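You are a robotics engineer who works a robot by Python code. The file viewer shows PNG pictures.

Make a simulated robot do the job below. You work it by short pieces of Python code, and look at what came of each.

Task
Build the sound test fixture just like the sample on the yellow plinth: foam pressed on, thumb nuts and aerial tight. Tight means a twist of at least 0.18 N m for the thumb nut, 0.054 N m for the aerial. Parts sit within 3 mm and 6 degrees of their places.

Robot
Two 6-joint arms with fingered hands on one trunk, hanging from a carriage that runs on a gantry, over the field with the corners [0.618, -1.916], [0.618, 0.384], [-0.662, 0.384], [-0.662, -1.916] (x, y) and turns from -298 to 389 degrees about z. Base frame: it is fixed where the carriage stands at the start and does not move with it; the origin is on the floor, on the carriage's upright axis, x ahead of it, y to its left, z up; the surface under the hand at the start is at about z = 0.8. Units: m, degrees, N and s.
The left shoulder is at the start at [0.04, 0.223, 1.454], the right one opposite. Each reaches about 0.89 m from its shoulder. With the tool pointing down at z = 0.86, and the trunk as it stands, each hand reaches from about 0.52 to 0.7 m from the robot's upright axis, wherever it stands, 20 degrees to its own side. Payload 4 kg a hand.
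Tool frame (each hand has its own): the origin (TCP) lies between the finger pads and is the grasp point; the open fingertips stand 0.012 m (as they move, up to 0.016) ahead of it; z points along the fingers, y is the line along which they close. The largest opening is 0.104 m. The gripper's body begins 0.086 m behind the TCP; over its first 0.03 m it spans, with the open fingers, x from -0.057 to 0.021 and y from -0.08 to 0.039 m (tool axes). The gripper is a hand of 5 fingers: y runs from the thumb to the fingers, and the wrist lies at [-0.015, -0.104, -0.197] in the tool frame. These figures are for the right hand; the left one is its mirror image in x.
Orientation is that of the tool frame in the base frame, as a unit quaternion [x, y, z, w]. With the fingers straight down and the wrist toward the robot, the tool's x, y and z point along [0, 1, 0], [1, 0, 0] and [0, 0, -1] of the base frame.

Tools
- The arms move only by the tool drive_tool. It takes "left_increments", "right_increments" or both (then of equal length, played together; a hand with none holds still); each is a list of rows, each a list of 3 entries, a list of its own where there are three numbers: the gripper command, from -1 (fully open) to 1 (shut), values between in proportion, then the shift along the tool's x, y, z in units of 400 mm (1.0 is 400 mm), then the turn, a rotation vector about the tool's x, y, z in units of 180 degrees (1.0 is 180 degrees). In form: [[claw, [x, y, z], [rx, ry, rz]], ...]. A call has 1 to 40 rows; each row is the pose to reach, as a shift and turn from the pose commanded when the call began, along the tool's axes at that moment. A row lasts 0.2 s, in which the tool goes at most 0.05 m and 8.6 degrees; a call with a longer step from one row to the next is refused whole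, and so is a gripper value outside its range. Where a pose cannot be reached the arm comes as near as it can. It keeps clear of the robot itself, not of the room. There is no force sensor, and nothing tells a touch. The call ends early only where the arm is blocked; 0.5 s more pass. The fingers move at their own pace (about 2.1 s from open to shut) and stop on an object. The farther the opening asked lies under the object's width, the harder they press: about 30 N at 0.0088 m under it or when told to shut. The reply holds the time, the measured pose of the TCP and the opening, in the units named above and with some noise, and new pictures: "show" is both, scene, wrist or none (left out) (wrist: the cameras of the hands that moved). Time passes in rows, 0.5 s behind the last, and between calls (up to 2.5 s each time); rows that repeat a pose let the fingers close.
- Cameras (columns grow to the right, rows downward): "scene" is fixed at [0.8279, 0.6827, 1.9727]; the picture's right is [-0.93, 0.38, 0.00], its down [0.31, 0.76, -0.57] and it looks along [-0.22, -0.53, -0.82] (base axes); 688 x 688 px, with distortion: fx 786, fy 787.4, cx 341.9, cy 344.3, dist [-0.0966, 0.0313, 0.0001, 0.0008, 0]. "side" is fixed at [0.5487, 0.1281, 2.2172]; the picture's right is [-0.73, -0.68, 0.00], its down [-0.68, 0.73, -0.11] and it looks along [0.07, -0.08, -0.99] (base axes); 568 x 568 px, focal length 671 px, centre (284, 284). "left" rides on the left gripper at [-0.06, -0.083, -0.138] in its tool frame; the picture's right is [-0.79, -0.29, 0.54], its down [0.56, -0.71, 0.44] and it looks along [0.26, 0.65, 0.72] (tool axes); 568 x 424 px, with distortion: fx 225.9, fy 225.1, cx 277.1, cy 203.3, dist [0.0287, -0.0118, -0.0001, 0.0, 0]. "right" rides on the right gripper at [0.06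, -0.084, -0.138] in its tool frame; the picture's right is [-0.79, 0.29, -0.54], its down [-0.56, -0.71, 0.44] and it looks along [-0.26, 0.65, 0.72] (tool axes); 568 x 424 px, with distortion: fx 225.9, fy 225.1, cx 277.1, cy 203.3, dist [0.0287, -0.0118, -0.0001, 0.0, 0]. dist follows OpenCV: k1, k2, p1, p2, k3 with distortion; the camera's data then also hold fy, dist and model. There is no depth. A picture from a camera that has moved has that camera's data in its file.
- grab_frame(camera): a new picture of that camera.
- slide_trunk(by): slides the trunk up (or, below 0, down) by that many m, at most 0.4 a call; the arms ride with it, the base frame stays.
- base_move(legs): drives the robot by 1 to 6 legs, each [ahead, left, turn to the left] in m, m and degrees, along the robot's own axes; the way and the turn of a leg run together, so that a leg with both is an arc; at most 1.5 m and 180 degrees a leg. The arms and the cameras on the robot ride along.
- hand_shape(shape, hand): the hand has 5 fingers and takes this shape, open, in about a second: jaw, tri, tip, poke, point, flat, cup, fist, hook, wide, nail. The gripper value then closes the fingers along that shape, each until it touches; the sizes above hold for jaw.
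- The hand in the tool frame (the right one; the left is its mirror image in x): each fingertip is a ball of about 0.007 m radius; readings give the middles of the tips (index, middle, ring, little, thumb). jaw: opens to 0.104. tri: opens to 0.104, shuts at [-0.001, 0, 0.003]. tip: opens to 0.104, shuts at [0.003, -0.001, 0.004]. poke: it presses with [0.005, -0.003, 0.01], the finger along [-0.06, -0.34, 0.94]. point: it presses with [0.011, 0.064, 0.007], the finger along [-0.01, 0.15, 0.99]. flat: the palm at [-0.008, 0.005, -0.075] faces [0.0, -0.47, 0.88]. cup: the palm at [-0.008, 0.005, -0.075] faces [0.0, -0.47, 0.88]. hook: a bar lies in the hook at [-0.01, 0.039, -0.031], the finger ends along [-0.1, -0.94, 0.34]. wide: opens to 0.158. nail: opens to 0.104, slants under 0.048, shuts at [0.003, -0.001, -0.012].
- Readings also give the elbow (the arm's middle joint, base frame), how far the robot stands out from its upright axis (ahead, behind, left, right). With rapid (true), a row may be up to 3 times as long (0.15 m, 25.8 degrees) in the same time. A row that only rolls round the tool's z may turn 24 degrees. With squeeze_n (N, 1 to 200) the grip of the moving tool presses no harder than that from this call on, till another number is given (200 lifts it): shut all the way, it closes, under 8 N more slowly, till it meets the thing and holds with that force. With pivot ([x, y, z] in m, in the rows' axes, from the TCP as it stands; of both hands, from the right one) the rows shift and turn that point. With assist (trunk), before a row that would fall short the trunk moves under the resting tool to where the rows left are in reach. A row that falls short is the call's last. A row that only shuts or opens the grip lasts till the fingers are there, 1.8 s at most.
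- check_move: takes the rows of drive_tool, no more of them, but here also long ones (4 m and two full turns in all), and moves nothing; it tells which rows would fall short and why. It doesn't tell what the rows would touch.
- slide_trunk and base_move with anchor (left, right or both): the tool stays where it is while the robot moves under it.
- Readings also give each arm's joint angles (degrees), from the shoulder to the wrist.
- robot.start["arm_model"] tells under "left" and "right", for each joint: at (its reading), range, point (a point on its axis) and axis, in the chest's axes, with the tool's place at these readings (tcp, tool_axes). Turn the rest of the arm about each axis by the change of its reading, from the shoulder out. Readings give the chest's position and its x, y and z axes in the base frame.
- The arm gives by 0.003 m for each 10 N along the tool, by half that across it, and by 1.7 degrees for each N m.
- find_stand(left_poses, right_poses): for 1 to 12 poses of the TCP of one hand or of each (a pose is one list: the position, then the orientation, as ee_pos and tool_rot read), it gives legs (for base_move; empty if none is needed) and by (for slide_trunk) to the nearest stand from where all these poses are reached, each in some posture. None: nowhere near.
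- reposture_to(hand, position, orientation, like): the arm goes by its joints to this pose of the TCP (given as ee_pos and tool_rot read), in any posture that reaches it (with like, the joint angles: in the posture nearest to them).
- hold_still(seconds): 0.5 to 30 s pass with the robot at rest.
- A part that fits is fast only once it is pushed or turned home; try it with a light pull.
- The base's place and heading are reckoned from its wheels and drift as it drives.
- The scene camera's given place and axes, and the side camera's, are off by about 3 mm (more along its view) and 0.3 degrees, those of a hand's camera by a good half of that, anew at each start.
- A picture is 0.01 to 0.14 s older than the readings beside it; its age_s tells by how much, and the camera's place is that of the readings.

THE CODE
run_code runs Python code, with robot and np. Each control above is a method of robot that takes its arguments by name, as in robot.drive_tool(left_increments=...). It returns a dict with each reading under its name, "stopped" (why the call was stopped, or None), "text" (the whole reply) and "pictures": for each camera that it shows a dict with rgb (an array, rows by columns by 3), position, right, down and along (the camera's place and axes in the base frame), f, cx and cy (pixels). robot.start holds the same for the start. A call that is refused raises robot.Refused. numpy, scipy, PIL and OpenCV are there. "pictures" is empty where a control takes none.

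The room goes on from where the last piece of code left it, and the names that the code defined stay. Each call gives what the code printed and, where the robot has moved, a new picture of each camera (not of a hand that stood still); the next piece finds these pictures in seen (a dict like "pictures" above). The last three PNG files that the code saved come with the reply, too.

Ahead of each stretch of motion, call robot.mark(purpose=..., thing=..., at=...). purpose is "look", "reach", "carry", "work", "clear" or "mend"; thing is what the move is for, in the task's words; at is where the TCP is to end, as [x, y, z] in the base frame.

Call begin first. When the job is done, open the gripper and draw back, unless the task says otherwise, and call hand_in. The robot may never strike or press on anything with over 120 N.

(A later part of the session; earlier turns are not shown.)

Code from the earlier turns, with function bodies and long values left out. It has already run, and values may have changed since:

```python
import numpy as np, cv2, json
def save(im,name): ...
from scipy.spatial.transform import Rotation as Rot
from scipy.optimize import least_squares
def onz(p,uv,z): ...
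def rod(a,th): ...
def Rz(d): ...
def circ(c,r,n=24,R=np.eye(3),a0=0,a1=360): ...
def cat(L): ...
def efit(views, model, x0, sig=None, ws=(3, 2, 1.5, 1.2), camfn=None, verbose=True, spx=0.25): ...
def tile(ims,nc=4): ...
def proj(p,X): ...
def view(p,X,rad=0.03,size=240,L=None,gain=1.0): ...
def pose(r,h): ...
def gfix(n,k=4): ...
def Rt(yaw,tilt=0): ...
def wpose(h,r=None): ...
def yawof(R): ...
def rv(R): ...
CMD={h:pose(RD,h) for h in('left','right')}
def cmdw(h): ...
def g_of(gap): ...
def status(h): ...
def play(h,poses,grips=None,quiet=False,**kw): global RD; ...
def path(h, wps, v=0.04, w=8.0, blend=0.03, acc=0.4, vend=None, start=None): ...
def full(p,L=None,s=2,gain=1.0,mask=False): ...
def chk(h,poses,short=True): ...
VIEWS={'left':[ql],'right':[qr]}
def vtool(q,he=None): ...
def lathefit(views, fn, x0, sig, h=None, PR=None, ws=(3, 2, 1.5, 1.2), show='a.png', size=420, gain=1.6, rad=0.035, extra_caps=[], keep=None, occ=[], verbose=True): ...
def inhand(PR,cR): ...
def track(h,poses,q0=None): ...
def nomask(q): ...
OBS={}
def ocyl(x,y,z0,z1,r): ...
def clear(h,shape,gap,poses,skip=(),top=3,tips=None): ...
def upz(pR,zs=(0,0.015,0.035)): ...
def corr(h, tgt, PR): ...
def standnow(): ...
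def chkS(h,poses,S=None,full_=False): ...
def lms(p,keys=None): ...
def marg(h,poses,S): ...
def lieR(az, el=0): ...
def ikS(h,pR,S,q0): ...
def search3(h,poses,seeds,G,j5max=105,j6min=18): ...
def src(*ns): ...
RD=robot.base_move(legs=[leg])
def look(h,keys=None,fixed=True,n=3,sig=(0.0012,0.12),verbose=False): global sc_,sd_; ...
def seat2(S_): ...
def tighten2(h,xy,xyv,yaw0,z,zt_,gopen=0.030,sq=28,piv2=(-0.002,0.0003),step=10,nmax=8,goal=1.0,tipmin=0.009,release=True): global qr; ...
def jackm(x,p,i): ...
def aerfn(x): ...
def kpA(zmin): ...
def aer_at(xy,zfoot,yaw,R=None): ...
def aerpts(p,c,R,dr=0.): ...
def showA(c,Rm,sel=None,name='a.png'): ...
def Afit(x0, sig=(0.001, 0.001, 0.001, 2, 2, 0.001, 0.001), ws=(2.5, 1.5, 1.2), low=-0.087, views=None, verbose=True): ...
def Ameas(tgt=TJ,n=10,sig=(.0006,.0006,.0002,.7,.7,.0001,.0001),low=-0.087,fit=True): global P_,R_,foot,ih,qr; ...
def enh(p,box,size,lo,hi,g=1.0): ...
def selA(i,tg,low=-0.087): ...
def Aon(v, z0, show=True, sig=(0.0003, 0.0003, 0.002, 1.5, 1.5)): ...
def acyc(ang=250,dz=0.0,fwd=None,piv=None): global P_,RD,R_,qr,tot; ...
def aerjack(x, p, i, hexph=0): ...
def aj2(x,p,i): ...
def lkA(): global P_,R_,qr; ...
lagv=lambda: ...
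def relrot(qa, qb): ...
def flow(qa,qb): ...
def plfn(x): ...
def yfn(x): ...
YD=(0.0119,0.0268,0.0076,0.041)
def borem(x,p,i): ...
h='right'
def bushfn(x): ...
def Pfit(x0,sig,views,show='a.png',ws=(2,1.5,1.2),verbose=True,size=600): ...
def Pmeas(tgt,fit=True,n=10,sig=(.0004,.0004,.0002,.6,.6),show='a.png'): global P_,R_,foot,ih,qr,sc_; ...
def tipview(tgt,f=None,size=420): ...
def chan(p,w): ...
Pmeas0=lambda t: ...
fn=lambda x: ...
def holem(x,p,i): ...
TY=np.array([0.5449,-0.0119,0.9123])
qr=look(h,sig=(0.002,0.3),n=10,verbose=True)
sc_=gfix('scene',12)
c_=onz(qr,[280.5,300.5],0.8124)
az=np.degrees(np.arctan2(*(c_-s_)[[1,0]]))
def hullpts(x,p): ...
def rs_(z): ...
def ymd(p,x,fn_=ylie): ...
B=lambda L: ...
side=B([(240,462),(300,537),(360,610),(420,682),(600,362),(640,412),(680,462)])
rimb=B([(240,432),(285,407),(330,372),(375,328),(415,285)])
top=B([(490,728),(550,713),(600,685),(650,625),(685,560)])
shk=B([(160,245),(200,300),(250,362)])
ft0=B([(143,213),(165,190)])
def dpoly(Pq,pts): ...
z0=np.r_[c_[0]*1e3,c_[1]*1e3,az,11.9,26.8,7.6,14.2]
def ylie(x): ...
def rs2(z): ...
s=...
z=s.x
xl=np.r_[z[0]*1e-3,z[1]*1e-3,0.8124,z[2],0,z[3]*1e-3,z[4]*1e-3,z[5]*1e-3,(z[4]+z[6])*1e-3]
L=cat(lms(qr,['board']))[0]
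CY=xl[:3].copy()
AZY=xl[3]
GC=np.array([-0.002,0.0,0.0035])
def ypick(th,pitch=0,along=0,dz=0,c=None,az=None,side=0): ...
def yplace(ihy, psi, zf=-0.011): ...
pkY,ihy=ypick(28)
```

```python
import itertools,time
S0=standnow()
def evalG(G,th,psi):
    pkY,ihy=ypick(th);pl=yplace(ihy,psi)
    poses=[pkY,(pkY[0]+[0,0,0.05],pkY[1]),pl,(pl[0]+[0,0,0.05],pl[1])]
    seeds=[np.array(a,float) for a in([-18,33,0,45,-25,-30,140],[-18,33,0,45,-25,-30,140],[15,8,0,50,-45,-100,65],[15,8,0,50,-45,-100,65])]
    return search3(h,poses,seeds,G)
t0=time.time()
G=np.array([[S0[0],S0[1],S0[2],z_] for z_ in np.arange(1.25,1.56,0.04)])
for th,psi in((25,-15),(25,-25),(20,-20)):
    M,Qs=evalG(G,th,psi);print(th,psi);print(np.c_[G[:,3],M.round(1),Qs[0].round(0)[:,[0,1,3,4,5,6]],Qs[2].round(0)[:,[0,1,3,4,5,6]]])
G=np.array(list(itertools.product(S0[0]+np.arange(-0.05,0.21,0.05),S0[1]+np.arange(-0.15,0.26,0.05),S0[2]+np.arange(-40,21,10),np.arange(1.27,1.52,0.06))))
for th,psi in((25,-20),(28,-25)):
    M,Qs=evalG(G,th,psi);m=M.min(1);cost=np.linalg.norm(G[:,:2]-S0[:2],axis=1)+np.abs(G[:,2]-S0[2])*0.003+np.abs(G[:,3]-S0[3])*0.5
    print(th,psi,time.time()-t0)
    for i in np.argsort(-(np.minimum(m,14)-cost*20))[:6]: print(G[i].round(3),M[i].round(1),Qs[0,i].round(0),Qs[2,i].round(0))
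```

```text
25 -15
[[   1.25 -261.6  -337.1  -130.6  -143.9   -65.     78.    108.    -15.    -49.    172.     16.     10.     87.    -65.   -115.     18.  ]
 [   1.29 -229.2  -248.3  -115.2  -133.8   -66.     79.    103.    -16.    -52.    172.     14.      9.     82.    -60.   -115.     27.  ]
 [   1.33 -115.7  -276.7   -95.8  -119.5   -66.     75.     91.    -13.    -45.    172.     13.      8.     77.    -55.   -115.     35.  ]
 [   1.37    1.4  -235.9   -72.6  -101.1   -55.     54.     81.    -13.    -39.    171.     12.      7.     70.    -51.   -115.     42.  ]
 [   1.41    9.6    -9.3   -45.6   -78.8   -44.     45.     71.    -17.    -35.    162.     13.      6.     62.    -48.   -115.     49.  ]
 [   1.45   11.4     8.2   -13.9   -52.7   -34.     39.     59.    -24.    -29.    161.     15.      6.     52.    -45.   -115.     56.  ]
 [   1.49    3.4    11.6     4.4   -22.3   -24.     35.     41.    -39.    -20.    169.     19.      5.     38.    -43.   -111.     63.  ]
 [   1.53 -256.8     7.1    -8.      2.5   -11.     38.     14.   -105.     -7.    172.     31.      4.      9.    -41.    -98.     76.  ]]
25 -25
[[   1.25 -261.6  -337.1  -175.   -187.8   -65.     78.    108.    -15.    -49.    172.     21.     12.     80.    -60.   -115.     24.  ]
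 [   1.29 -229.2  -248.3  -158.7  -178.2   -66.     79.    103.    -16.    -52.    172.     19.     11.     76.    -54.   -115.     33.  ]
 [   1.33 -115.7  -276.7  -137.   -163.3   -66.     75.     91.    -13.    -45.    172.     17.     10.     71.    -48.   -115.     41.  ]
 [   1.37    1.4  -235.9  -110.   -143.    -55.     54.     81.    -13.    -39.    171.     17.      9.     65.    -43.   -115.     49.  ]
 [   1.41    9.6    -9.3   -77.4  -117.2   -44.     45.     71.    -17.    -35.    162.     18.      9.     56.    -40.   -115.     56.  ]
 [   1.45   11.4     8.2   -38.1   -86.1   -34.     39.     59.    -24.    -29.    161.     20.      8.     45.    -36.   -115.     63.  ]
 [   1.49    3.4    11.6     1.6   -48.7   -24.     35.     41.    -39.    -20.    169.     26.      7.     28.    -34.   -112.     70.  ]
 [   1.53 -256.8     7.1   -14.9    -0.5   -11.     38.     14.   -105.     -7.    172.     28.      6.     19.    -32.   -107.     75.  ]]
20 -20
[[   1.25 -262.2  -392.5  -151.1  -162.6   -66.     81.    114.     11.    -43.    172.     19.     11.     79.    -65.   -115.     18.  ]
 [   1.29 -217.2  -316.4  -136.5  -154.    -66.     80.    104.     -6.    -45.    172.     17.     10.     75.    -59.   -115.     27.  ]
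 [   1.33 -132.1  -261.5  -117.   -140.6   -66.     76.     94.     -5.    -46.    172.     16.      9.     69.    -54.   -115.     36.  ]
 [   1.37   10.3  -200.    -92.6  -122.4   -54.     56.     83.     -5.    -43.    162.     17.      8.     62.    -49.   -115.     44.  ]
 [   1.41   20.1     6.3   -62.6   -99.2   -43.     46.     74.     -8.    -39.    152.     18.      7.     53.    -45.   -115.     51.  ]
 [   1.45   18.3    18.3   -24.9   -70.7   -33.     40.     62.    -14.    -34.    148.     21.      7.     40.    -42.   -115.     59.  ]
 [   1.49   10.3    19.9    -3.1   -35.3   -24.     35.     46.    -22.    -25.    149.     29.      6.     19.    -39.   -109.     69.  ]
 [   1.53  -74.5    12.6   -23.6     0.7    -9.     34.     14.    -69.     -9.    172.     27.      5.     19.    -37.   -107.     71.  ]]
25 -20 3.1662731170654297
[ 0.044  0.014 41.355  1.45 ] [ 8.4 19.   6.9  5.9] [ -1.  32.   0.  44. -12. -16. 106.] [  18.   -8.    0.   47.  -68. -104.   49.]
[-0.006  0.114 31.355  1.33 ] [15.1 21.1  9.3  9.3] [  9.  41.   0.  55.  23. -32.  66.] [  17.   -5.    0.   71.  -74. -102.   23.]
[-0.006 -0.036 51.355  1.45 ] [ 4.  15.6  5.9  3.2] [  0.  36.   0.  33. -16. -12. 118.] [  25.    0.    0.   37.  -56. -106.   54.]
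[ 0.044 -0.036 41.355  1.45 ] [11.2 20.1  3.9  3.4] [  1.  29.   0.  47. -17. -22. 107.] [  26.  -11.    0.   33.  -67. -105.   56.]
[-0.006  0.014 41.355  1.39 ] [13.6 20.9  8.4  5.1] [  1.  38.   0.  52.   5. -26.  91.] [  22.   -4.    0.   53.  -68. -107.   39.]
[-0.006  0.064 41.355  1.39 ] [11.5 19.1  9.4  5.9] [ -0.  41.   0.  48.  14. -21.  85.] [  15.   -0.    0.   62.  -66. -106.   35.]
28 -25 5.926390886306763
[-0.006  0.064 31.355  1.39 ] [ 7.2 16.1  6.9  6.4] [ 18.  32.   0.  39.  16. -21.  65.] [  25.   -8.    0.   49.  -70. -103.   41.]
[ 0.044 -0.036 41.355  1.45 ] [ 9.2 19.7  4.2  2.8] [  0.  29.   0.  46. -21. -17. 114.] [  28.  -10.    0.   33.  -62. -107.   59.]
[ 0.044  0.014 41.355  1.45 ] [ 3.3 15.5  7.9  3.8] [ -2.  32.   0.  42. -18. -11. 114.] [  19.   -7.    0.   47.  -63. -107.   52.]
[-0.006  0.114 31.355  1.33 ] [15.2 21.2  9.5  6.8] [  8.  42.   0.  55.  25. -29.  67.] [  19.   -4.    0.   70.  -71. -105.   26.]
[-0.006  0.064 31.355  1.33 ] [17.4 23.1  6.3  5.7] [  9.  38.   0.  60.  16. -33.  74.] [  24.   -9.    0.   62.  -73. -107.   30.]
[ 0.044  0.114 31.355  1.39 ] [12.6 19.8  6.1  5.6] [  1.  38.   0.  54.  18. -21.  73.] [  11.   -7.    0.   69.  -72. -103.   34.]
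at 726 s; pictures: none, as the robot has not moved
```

```python
def tipsof(gap): 
    y=gap/2+0.0073;return [[0.006+0.0018*(y-0.01)/0.014,y,0.0036],[-0.0104,y,0.0035],0,0,[-0.0003,-y,0.0027]]
def ypick2(c=None,az=None): return ypick(25,along=-0.0007,dz=0.0003,side=0.0023,c=c,az=az)
pkY,ihy=ypick2()
Sp=S0.copy();Sp[3]=1.462
Rb=lieR(AZY,0);OBS['yl']=('b',CY,Rb,np.array([-0.012,-0.012,-0.0275]),np.array([0.012,0.012,0.0155]))
hvY=(pkY[0]+[0,0,0.028],pkY[1])
print(clear(h,'tri',None,upz(pkY,(0,0.004,0.01)),skip=('yl',),top=4,tips=tipsof(0.030)))
pc,Rc=cmdw(h)
ps=path(h,[hvY],v=0.02,w=7)
print(len(ps),clear(h,'tri',None,ps,top=4,tips=tipsof(0.030)),clear(h,'tri',None,ps[:3],top=2,tips=tipsof(0.005)))
print([marg(h,[p_],Sp)[0] for p_ in ps[:1]],marg(h,ps+[pkY],Sp));print(chkS(h,[hvY,pkY],Sp,True))
for zc in(1.50,1.51,1.52,1.53):
    Sq=S0.copy();Sq[3]=zc
    for psi in(-18,-14,-10,-6):
        pl=yplace(ypick(25,along=-0.0007)[1],psi,-0.0095)
        o=[ikS(h,(pl[0]+[0,0,dz],pl[1]),Sq,[15,8,0,50,-45,-100,65]) for dz in(0,0.015,0.035)]
        print(zc,psi,[round(m,1) for q,m in o],o[0][0].round(0),clear(h,'tri',None,upz(pl),top=3,tips=tipsof(0.028)) if zc==1.5 else '')
```

```text
[('board', 0.2, 'th0'), ('table', 1.4, 'mid0'), ('h_aer', 20.9, 'th1'), ('h_r3', 23.4, 'lit1')]
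7 [('yl', 10.7, 'mid0'), ('board', 23.3, 'th0'), ('table', 29.4, 'mid0'), ('h_aer', 38.1, 'th0')] [('yl', 16.5, 'mid0'), ('board', 38.8, 'th0')]
[[22]] ([22, 22, 22, 21, 20, 16, 12, 11], array([-31.,  38.,   0.,  54., -27., -26., 161.]))
every row is in reach
ok
1.5 -18 [np.float64(3.0), np.float64(2.4), np.float64(-8.2)] [  23.    5.    0.   31.  -40. -109.   67.] [('T2', 2.3, 'idx0'), ('red', 11.1, 'th1'), ('aer', 14.3, 'idx2')]
1.5 -14 [np.float64(5.1), np.float64(3.6), np.float64(0.2)] [  20.    5.    0.   35.  -43. -108.   65.] [('T2', 2.4, 'idx0'), ('red', 9.0, 'th1'), ('aer', 13.1, 'idx2')]
1.5 -10 [np.float64(7.0), np.float64(5.2), np.float64(2.1)] [  17.    4.    0.   39.  -47. -107.   62.] [('T2', 2.4, 'idx0'), ('red', 7.0, 'th1'), ('aer', 12.2, 'idx2')]
1.5 -6 [np.float64(8.7), np.float64(7.0), np.float64(4.2)] [  15.    3.    0.   42.  -50. -106.   60.] [('T2', 2.4, 'idx0'), ('red', 5.3, 'th1'), ('aer', 11.9, 'idx2')]
1.51 -18 [np.float64(0.0), np.float64(4.3), np.float64(0.4)] [  25.    5.    0.   25.  -39. -106.   70.] 
1.51 -14 [np.float64(2.6), np.float64(5.6), np.float64(1.9)] [  22.    5.    0.   30.  -43. -106.   67.] 
1.51 -10 [np.float64(4.7), np.float64(6.9), np.float64(3.6)] [  19.    4.    0.   34.  -46. -105.   64.] 
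1.51 -6 [np.float64(6.6), np.float64(8.5), np.float64(5.6)] [  16.    3.    0.   38.  -49. -104.   62.] 
1.52 -18 [np.float64(-4.3), np.float64(1.6), np.float64(2.4)] [  29.    5.    0.   16.  -39. -102.   73.] 
1.52 -14 [np.float64(-0.6), np.float64(3.9), np.float64(3.6)] [  24.    4.    0.   24.  -42. -103.   70.] 
1.52 -10 [np.float64(2.1), np.float64(5.9), np.float64(5.2)] [  21.    4.    0.   29.  -46. -103.   67.] 
1.52 -6 [np.float64(4.3), np.float64(7.7), np.float64(7.0)] [  18.    3.    0.   34.  -49. -102.   64.] 
1.53 -18 [np.float64(-8.7), np.float64(-1.9), np.float64(4.3)] [ 33.   5.   0.   7. -38. -98.  77.] 
1.53 -14 [np.float64(-5.4), np.float64(1.1), np.float64(5.6)] [ 28.   4.   0.  14. -42. -99.  74.] 
1.53 -10 [np.float64(-1.2), np.float64(3.5), np.float64(6.9)] [  24.    4.    0.   23.  -45. -100.   70.] 
1.53 -6 [np.float64(1.6), np.float64(5.5), np.float64(8.5)] [  20.    3.    0.   28.  -49. -100.   67.]
at 726 s; pictures: scene, side
```

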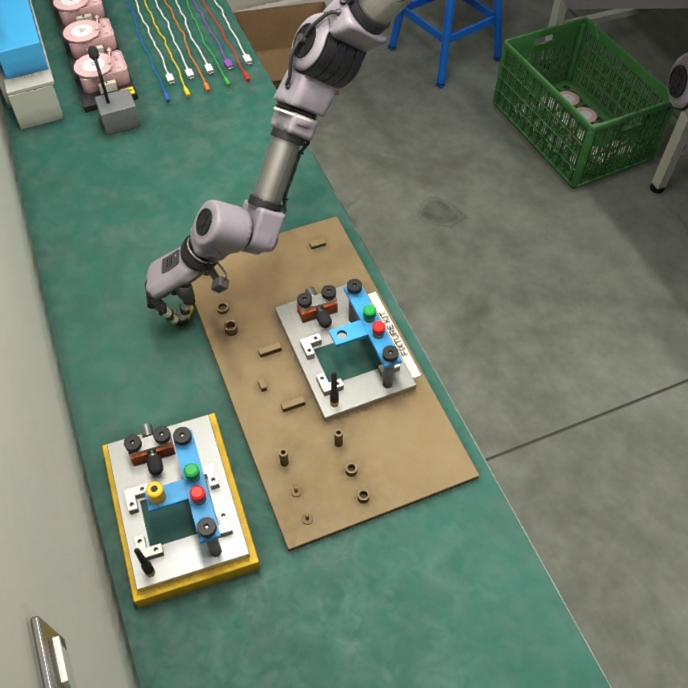

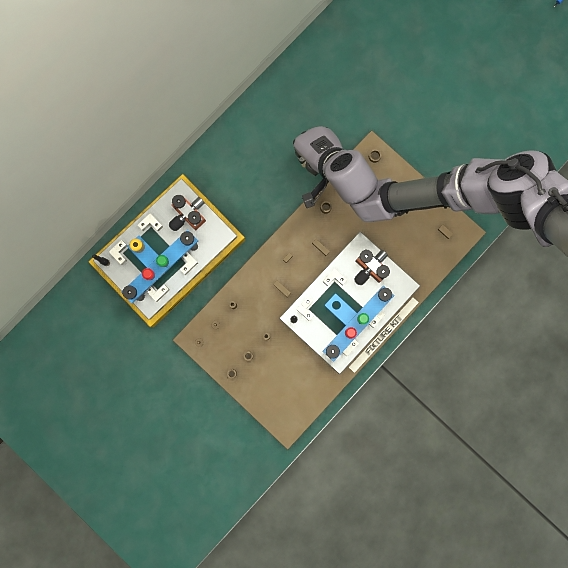

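```python
robot.mark(purpose='mend',thing='yellow piece',at=[float(v) for v in pkY[0]])
before=wpose(h)[0];zc0=standnow()[3]
RD=robot.slide_trunk(by=float(1.462-zc0),anchor='right');print(RD['stopped'],wpose(h)[0]-before,standnow(),wpose('left')[0])
CMD['left']=pose(RD,'left');status(h)
pc,Rc=cmdw(h)
if np.linalg.norm(wpose(h)[0]-pc)<0.005:
    ps=path(h,[hvY],v=0.02,w=7);t=chk(h,ps);print(t);assert t.startswith('every')
    gl=g_of(0.030);play(h,ps,gl)
    qr=look(h,sig=(0.002,0.3),n=10,verbose=True);P_,R_=vtool(qr);print(((P_-cmdw(h)[0])*1000).round(2),rv(R_@cmdw(h)[1].T).round(2))
    sc_=gfix('scene',12);sd_=gfix('side',8)
    save(tile([view(p,xl[:3],0.04,560,ymd(p,xl,ylie),1.8) for p in(qr,sc_,sd_)],3),'a.png');save(full(qr,lms(qr),gain=1.4),'b.png')
    print(np.array(RD['right_fingertips']))
```

```text
None [-0.0001 -0.0002  0.0003] [ 0.0428 -0.1346 71.3553  1.4625] [-0.1368  0.3166  0.9845]
right t=727.8 pos [ 0.7863 -0.196   0.8589] yaw -15.13 z-axis [ 0.0035  0.0052 -1.    ] | meas-cmd mm [-0.79 -0.19 -0.41] deg [ 0.18 -0.1  -0.15] gap 0.0001 stopped None
every row is in reach
right fingertips at the last pose, as now bent (base frame): [[0.777, -0.231, 0.844], [0.767, -0.243, 0.839], [0.734, -0.273, 0.892], [0.722, -0.285, 0.89], [0.767, -0.233, 0.842]]
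right t=729.7 pos [ 0.7692 -0.2353  0.8442] yaw -36.62 z-axis [ 0.2558  0.3384 -0.9056] | meas-cmd mm [-1.29 -1.46 -0.47] deg [-0.05 -0.23 -0.09] gap 0.0298 stopped None
loc [-0.95 -0.   -0.23] [-0.02  0.07  0.07] score 19/23
[-0.7  -0.67  0.55] [-0.04 -0.31  0.02]
[[ 0.0079  0.022   0.0032]
 [-0.0104  0.0217  0.004 ]
 [-0.0258 -0.0072 -0.0551]
 [-0.0424 -0.0103 -0.062 ]
 [ 0.0009 -0.0231  0.003 ]]
at 730 s; pictures: scene, right, left, side, a.png, b.png
```

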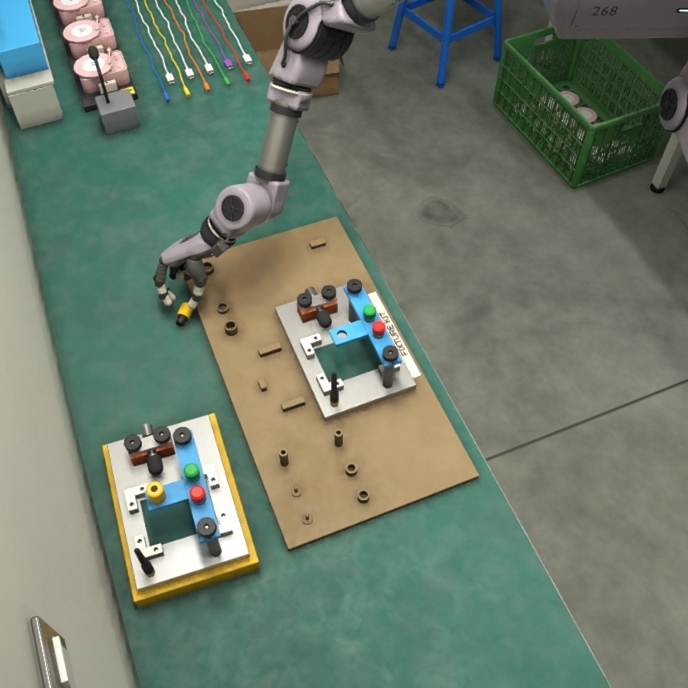

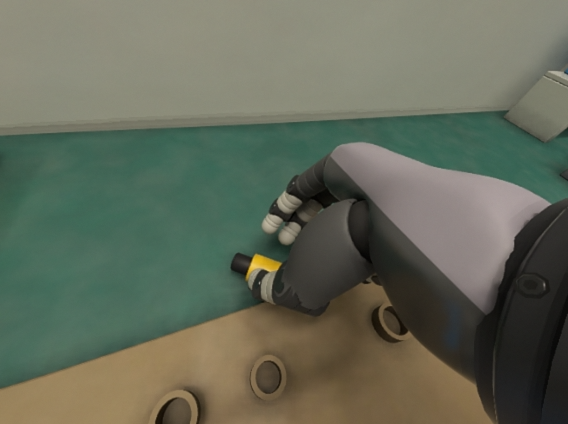

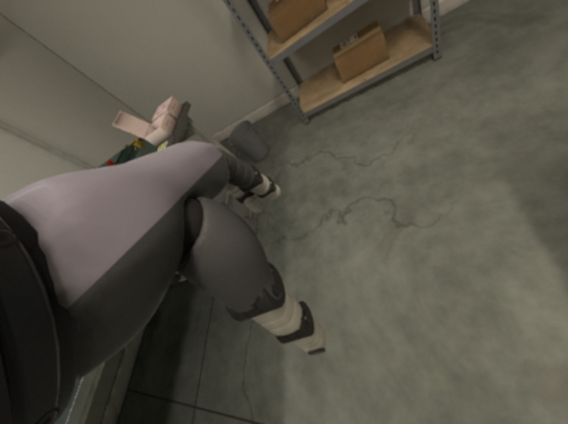

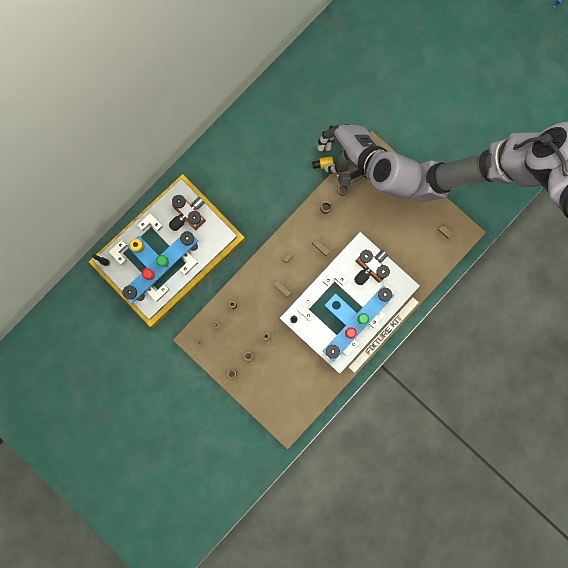

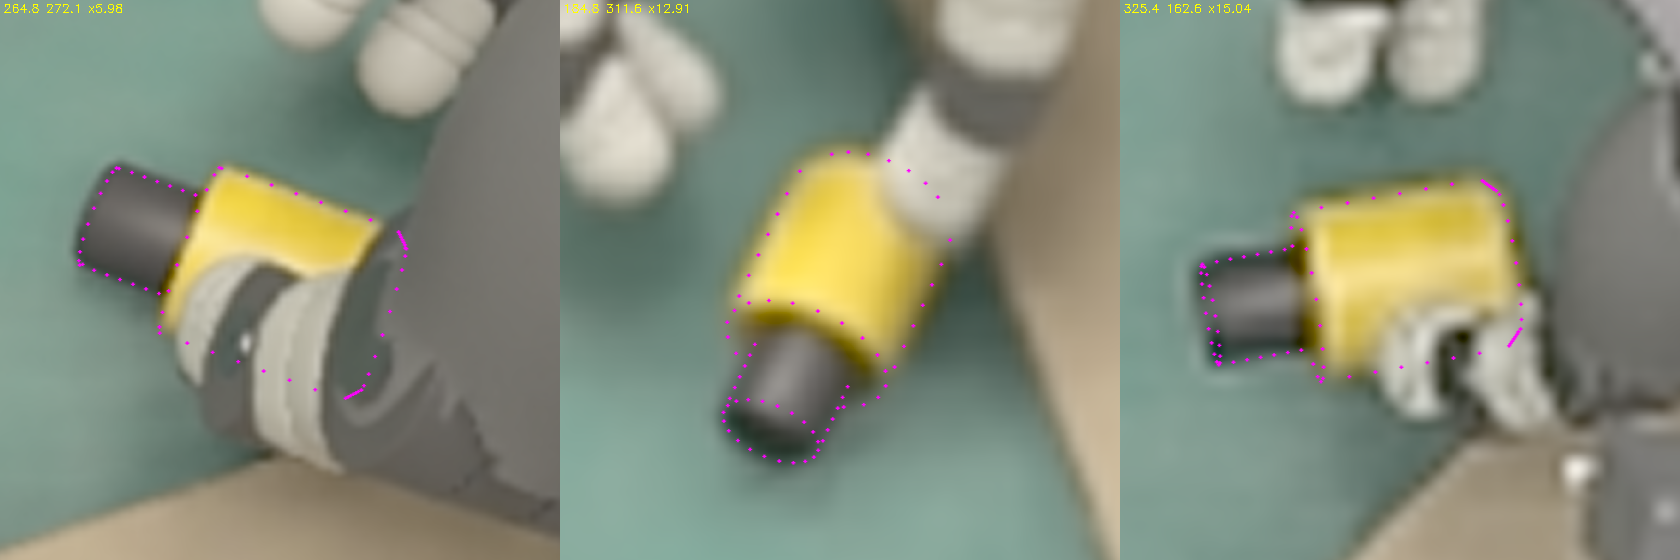

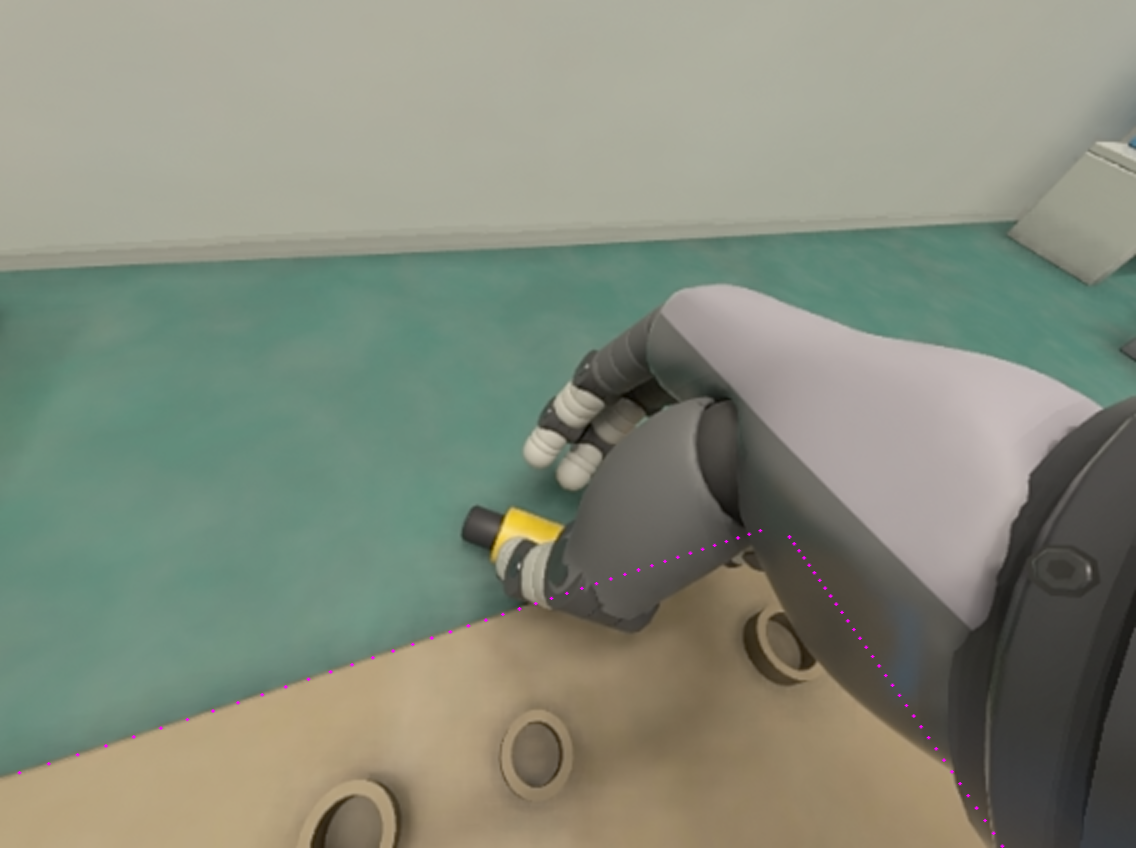

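```python
def ring2(x,p,i): return [circ(x[:3],x[3],28),circ(x[:3],x[4],22)]
RG={}
for k,x0 in (('h_aer',[0.7004,-0.2107,0.821,0.0105,0.0075]),('h_yel',[0.7008,-0.1588,0.828,0.012,0.0085]),('h_r3',[0.7006,-0.3062,0.826,0.0135,0.01])):
    vs=[v for v in VIEWS['right'][-12:-1] if np.linalg.norm(v['position']-x0[:3])<0.25 and 10<proj(v,np.array(x0[:3]))[0][1]<414 and 10<proj(v,np.array(x0[:3]))[0][0]<550];vs=[vs[i] for i in sorted(set([0,len(vs)//3,2*len(vs)//3,len(vs)-1]))]+[sc_,sd_]
    if k=='h_r3': vs=vs[:-2]
    RG[k]=efit(vs,ring2,x0,[.002,.002,.002,.002,.002],ws=(3,2,1.5,1.2))
    save(tile([view(p,RG[k][:3],0.022,250,ring2(RG[k],p,0),1.6) for p in vs+[qr]],7),'r_%s.png'%k)
xf=lathefit([sc_,sd_],ylie,xl,(.002,.002,.0002,3,.2,.0002,.001,.0005,.001),h=h,PR=(P_,R_),ws=(2,1.5,1.2),show=None)
xh_=lathefit([nomask(qr)],ylie,xf,(.002,.002,.00005,3,.1,.0001,.0003,.0004,.0005),h=h,PR=(P_,R_),ws=(2,1.5,1.2),show=None)
```

```text
fit [ 0.7007 -0.2122  0.8184  0.0097  0.0096] sd [0.0001 0.0002 0.0002 0.     0.    ] ['41/50 0.26', '36/50 0.49', '35/50 0.33', '32/50 0.35', '48/50 0.17', '48/50 0.33']
fit [ 0.7007 -0.1588  0.8287  0.0103  0.01  ] sd [0.     0.0001 0.0002 0.     0.    ] ['37/50 0.37', '25/50 0.66', '22/50 0.52', '30/50 0.38', '42/50 0.16', '50/50 0.20']
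fit [ 0.7005 -0.3077  0.8279  0.0119  0.0109] sd [0.0002 0.0016 0.0012 0.0001 0.0001] ['28/50 0.34', '27/50 0.33']
fit [   0.7684   -0.2334    0.8124 -127.156     0.0814    0.0116    0.0262    0.0073    0.0418] sd [0.0001 0.0001 0.0002 0.4278 0.1929 0.0001 0.0003 0.0001 0.0002] ['62/64 0.21', '64/65 0.17']
fit [   0.7685   -0.2335    0.8124 -127.2406    0.0878    0.0116    0.0262    0.0074    0.0418] sd [0.0001 0.0001 0.     0.3466 0.0997 0.0001 0.0003 0.0001 0.0003] ['40/41 0.12']
at 730 s; pictures: r_h_aer.png, r_h_yel.png, r_h_r3.png
```

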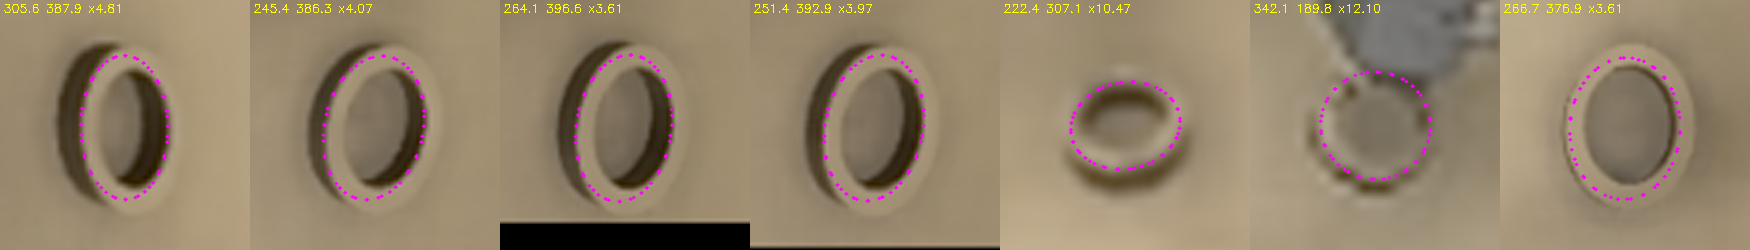

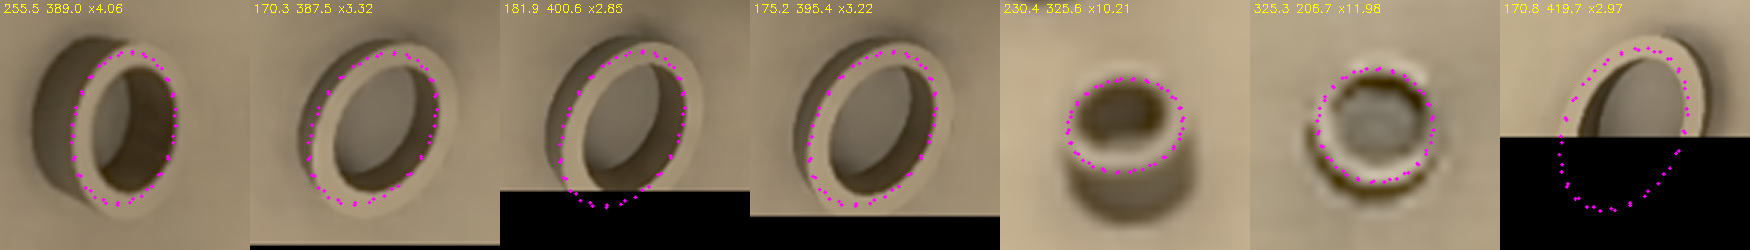

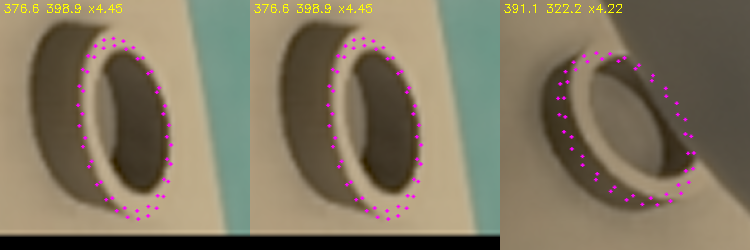

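```python
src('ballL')
tp=np.array(RD['right_fingertips'])[[0,1,4]]
def balls(p,PR,r=0.0072):
    L=[]
    for t in tp:
        c=PR[0]+PR[1]@t;d=p['position']-c;d/=np.linalg.norm(d);a=np.cross(d,[0,0.3,1.]);a/=np.linalg.norm(a);Rr=np.c_[a,np.cross(d,a),d]
        Pw,Tw=circ(c,r,24,Rr);k=((Pw-c)@PR[1][:,2])>-0.0005;L.append((Pw[k],Tw[k]))
    return L
xb=efit([sc_,sd_],lambda x,p,i:balls(p,(P_+x[:3],R_),x[3]),[0,0,0,0.0072],[.001,.001,.001,.0003],ws=(1.5,1.2))
save(tile([view(p,P_,0.04,560,balls(p,(P_,R_)),1.5) for p in(qr,sc_,sd_)],3),'a.png')
print(P_,cmdw(h)[0],wpose(h)[0])
```

```text
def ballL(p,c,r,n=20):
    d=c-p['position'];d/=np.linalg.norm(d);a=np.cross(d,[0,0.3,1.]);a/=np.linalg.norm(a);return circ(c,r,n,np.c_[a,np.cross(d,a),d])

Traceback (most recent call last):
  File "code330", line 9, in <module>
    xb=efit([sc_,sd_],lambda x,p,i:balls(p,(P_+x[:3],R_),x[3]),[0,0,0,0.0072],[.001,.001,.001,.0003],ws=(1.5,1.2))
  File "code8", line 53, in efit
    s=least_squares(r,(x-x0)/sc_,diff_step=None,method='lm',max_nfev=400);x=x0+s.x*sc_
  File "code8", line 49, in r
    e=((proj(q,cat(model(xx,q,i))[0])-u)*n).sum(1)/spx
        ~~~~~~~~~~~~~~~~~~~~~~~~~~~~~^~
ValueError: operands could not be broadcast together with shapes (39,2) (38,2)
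at 730 s; pictures: none, as the robot has not moved
```

```python
def balls(p,PR,r=0.0072,d3=np.zeros(3)):
    L=[]
    for t in tp:
        c=PR[0]+PR[1]@t;d=p['position']-c;d/=np.linalg.norm(d);a=np.cross(d,[0,0.3,1.]);a/=np.linalg.norm(a);Rr=np.c_[a,np.cross(d,a),d]
        Pw,Tw=circ(np.zeros(3),1.,24,Rr);k=(Pw@PR[1][:,2])>-0.05;L.append((c+d3+Pw[k]*r,Tw[k]))
    return L
xb=efit([sc_,sd_],lambda x,p,i:balls(p,(P_,R_),x[3],x[:3]),[0,0,0,0.0072],[.001,.001,.001,.0003],ws=(1.5,1.2))
save(tile([view(p,P_,0.04,560,balls(p,(P_,R_)),1.5) for p in(qr,sc_,sd_)],3),'a.png')
print(P_,cmdw(h)[0],wpose(h)[0])
```

```text
fit [ 0.0003 -0.0016  0.0004  0.0072] sd [0.0001 0.0003 0.0004 0.0002] ['33/38 0.25', '35/37 0.15']
[ 0.7697 -0.2345  0.8453] [ 0.7704 -0.2338  0.8447] [ 0.7692 -0.2353  0.8442]
at 730 s; pictures: a.png
```

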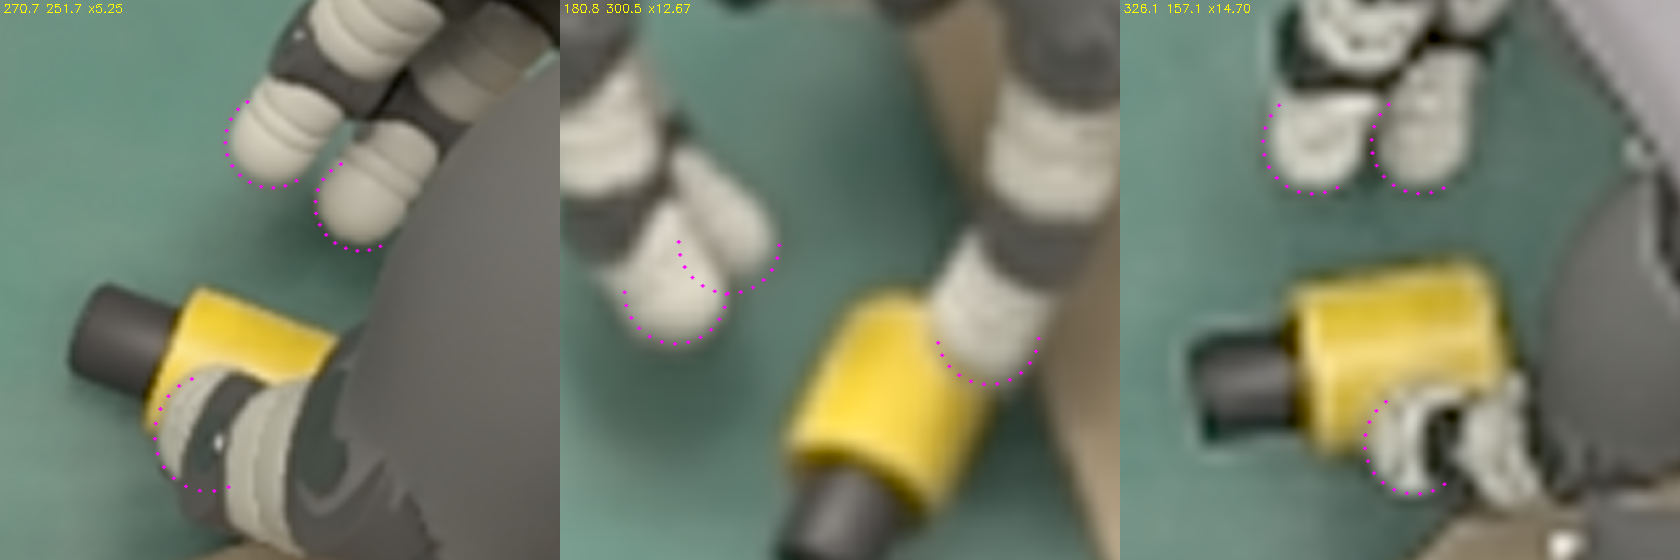

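```python
CY=np.array([0.7684,-0.2334,0.8123]);AZY=-127.2;xl=np.r_[CY,AZY,0,0.0118,0.0264,0.0075,0.0416]
pkY,ihy=ypick2();Pm=P_+np.array([0.1,-0.8,-0.1])*1e-3
t=corr(h,pkY,(Pm,R_));pc,Rc=cmdw(h);print((t[0]-pc)*1000,rv(t[1]@Rc.T))
ps=path(h,[(np.r_[t[0][:2],pc[2]-0.006],t[1]),t],v=0.010,blend=0.004);print(chk(h,ps))
play(h,ps)
qr=look(h,sig=(0.002,0.3),n=10,verbose=True);P_,R_=vtool(qr);print(((P_-cmdw(h)[0])*1000).round(2),rv(R_@cmdw(h)[1].T).round(2),(P_-pkY[0])*1000)
sc_=gfix('scene',12);sd_=gfix('side',10);tp=np.array(RD['right_fingertips'])[[0,1,4]];print(tp)
xf=lathefit([sc_,sd_],ylie,xl,(.002,.002,.0001,3,.2,.0001,.0002,.0002,.0002),h=h,PR=(P_,R_),ws=(2,1.5,1.2),show=None)
xb=efit([sc_,sd_],lambda x,p,i:balls(p,(P_,R_),x[3],x[:3]),[0,0,0,0.0068],[.001,.001,.001,.0003],ws=(1.5,1.2))
save(tile([view(p,P_,0.04,560,balls(p,(P_,R_))+ymd(p,xf,ylie),1.5) for p in(qr,sc_,sd_)],3),'a.png')
Rb=lieR(xf[3],0);print('tips in piece frame (side, up, along)',((P_+tp@R_.T-xf[:3])@Rb*1000).round(1))
```

```text
[  1.0113   1.3336 -28.5482] [ 0.0461  0.3111 -0.6923]
every row is in reach
right fingertips at the last pose, as now bent (base frame): [[0.793, -0.24, 0.815], [0.783, -0.253, 0.808], [0.737, -0.266, 0.855], [0.724, -0.279, 0.855], [0.753, -0.219, 0.814]]
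right t=730.9 pos [ 0.7712 -0.234   0.8169] yaw -37.15 z-axis [ 0.2526  0.3391 -0.9062] | meas-cmd mm [-0.3  -1.5   0.78] deg [ 0.09 -0.15  0.07] gap 0.0299 stopped None
loc [-0.75 -0.   -0.2 ] [-0.05  0.05  0.18] score 16/19
[-0.21  0.06  1.14] [ 0.05 -0.06  0.3 ] [0.3813 1.5306 0.6877]
[[ 0.0079  0.022   0.0032]
 [-0.0104  0.0217  0.004 ]
 [ 0.0009 -0.0231  0.003 ]]
fit [   0.7699   -0.2342    0.8123 -128.2994    0.0588    0.0118    0.0263    0.0074    0.0416] sd [0.0001 0.0002 0.0001 0.5043 0.1918 0.0001 0.0002 0.0001 0.0001] ['62/64 0.25', '63/66 0.22']
fit [ 0.0001 -0.0008  0.0004  0.0071] sd [0.0002 0.0003 0.0004 0.0002] ['37/38 0.23', '36/37 0.23']
tips in piece frame (side, up, along) [[ 21.7   5.3 -11.2]
 [ 21.7  -3.1   5. ]
 [-23.3   2.8  -3.7]]
at 731 s; pictures: scene, right, side, a.png
```

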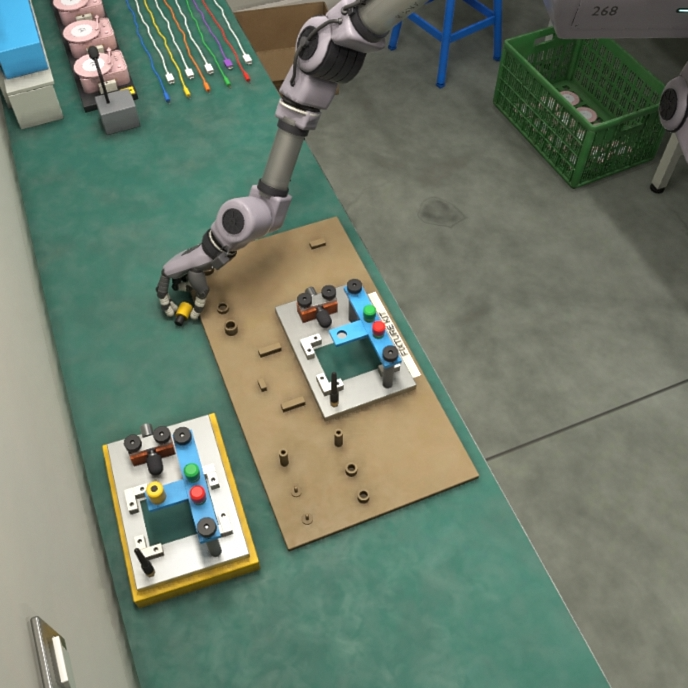

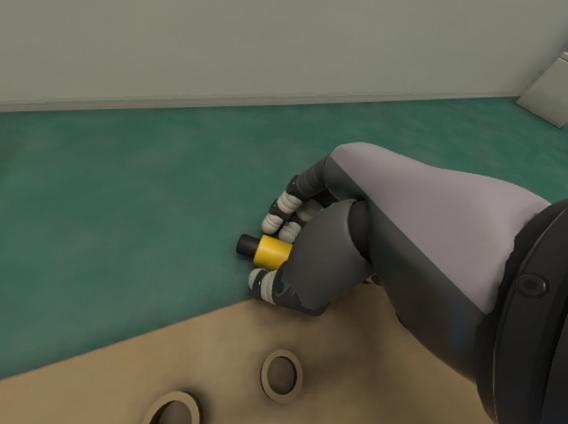

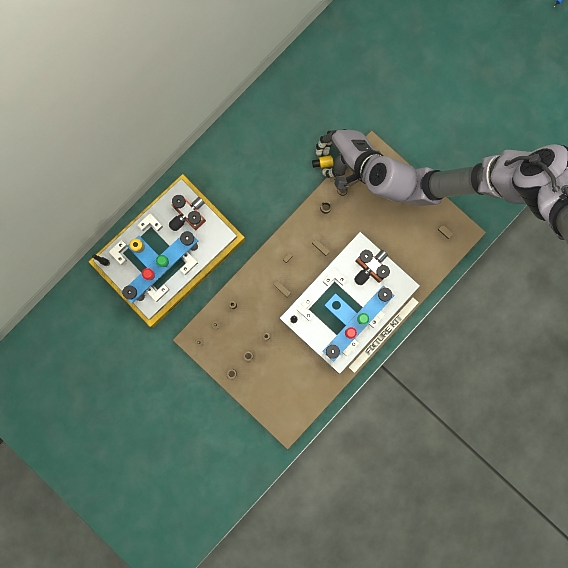

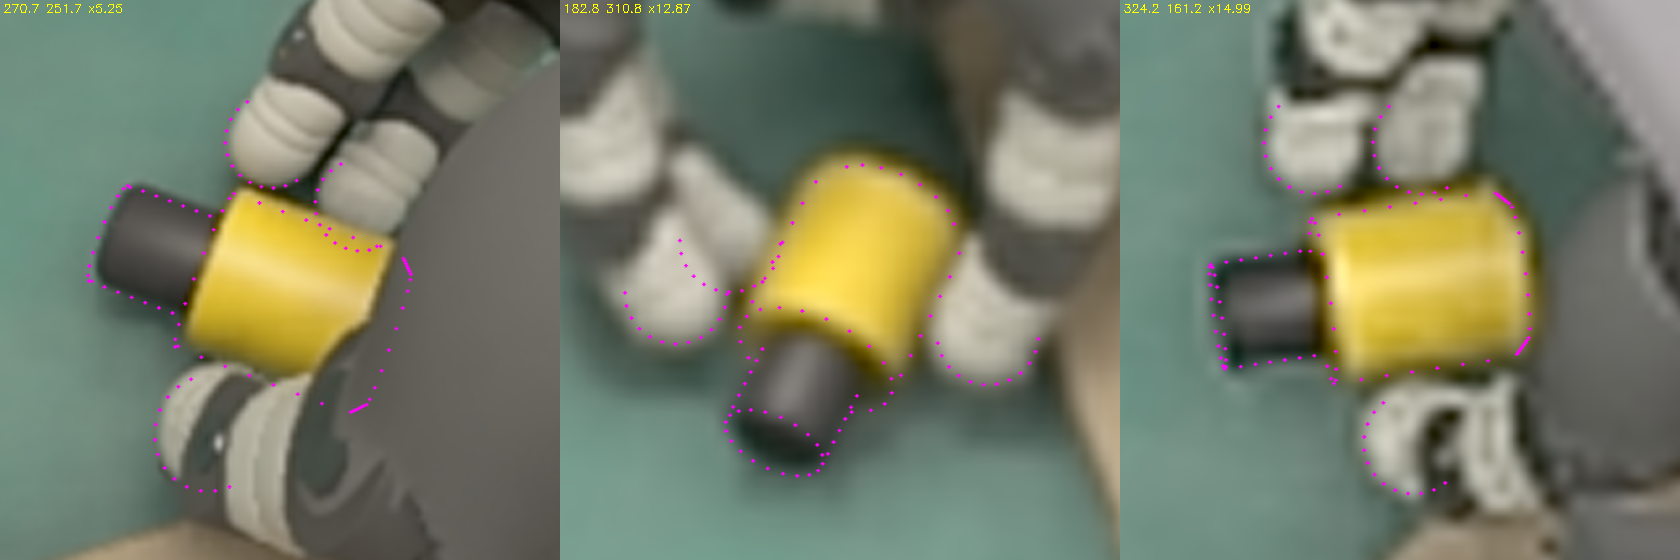

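```python
d=Rb@np.array([0.0007,-0.0012,0.0023]);pc,Rc=cmdw(h);t=(pc+d,Rc);print(d*1000)
play(h,[t,t,t,t],[gl,gl,1.0,1.0],squeeze_n=12)
def Ymeas(x0,sig,views=None,show='a.png',n=10,shape=(0.0118,0.0264,0.0075,0.0416)):
    global qr,P_,R_,sc_,sd_,tp
    qr=look(h,sig=(0.002,0.3),n=n);P_,R_=vtool(qr);sc_=gfix('scene',12);sd_=gfix('side',10);tp=np.array(RD['right_fingertips'])[[0,1,4]]
    print('pos-cmd',((P_-cmdw(h)[0])*1000).round(2),rv(R_@cmdw(h)[1].T).round(2),'tips',(tp*1000).round(1).tolist())
    return lathefit([nomask(qr),sc_,sd_],lambda x:ylie(np.r_[x[:5],shape]),x0[:5],sig,h=h,PR=(P_,R_),ws=(2.5,1.5,1.2),show=show,size=560,rad=0.04)
xf=Ymeas(xf,(.002,.002,.001,3,3))
Rb=lieR(xf[3],xf[4]);print('tips in piece frame (side, up, along)',((P_+tp@R_.T-xf[:3])@Rb*1000).round(1))
```

```text
[-0.8761 -2.2388 -1.2   ]
right t=732.8 pos [ 0.7728 -0.2345  0.8157] yaw -37.10 z-axis [ 0.2541  0.3358 -0.907 ] | meas-cmd mm [2.17 0.24 0.78] deg [-0.13 -0.26  0.12] gap 0.0175 stopped None
pos-cmd [1.35 1.09 1.53] [-0.12 -0.35  0.34] tips [[6.9, 15.0, 4.1], [-9.6, 16.2, 3.0], [0.6, -17.0, 2.5]]
fit [   0.7708   -0.2361    0.8122 -125.6113    0.1829] sd [0.0001 0.0001 0.0002 0.3459 0.4765] ['32/44 0.22', '49/57 0.17', '57/59 0.15']
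tips in piece frame (side, up, along) [[ 14.6   3.5 -10.2]
 [ 15.5  -2.5   5.2]
 [-17.5   2.2  -4.6]]
at 733 s; pictures: scene, right, side, a.png
```

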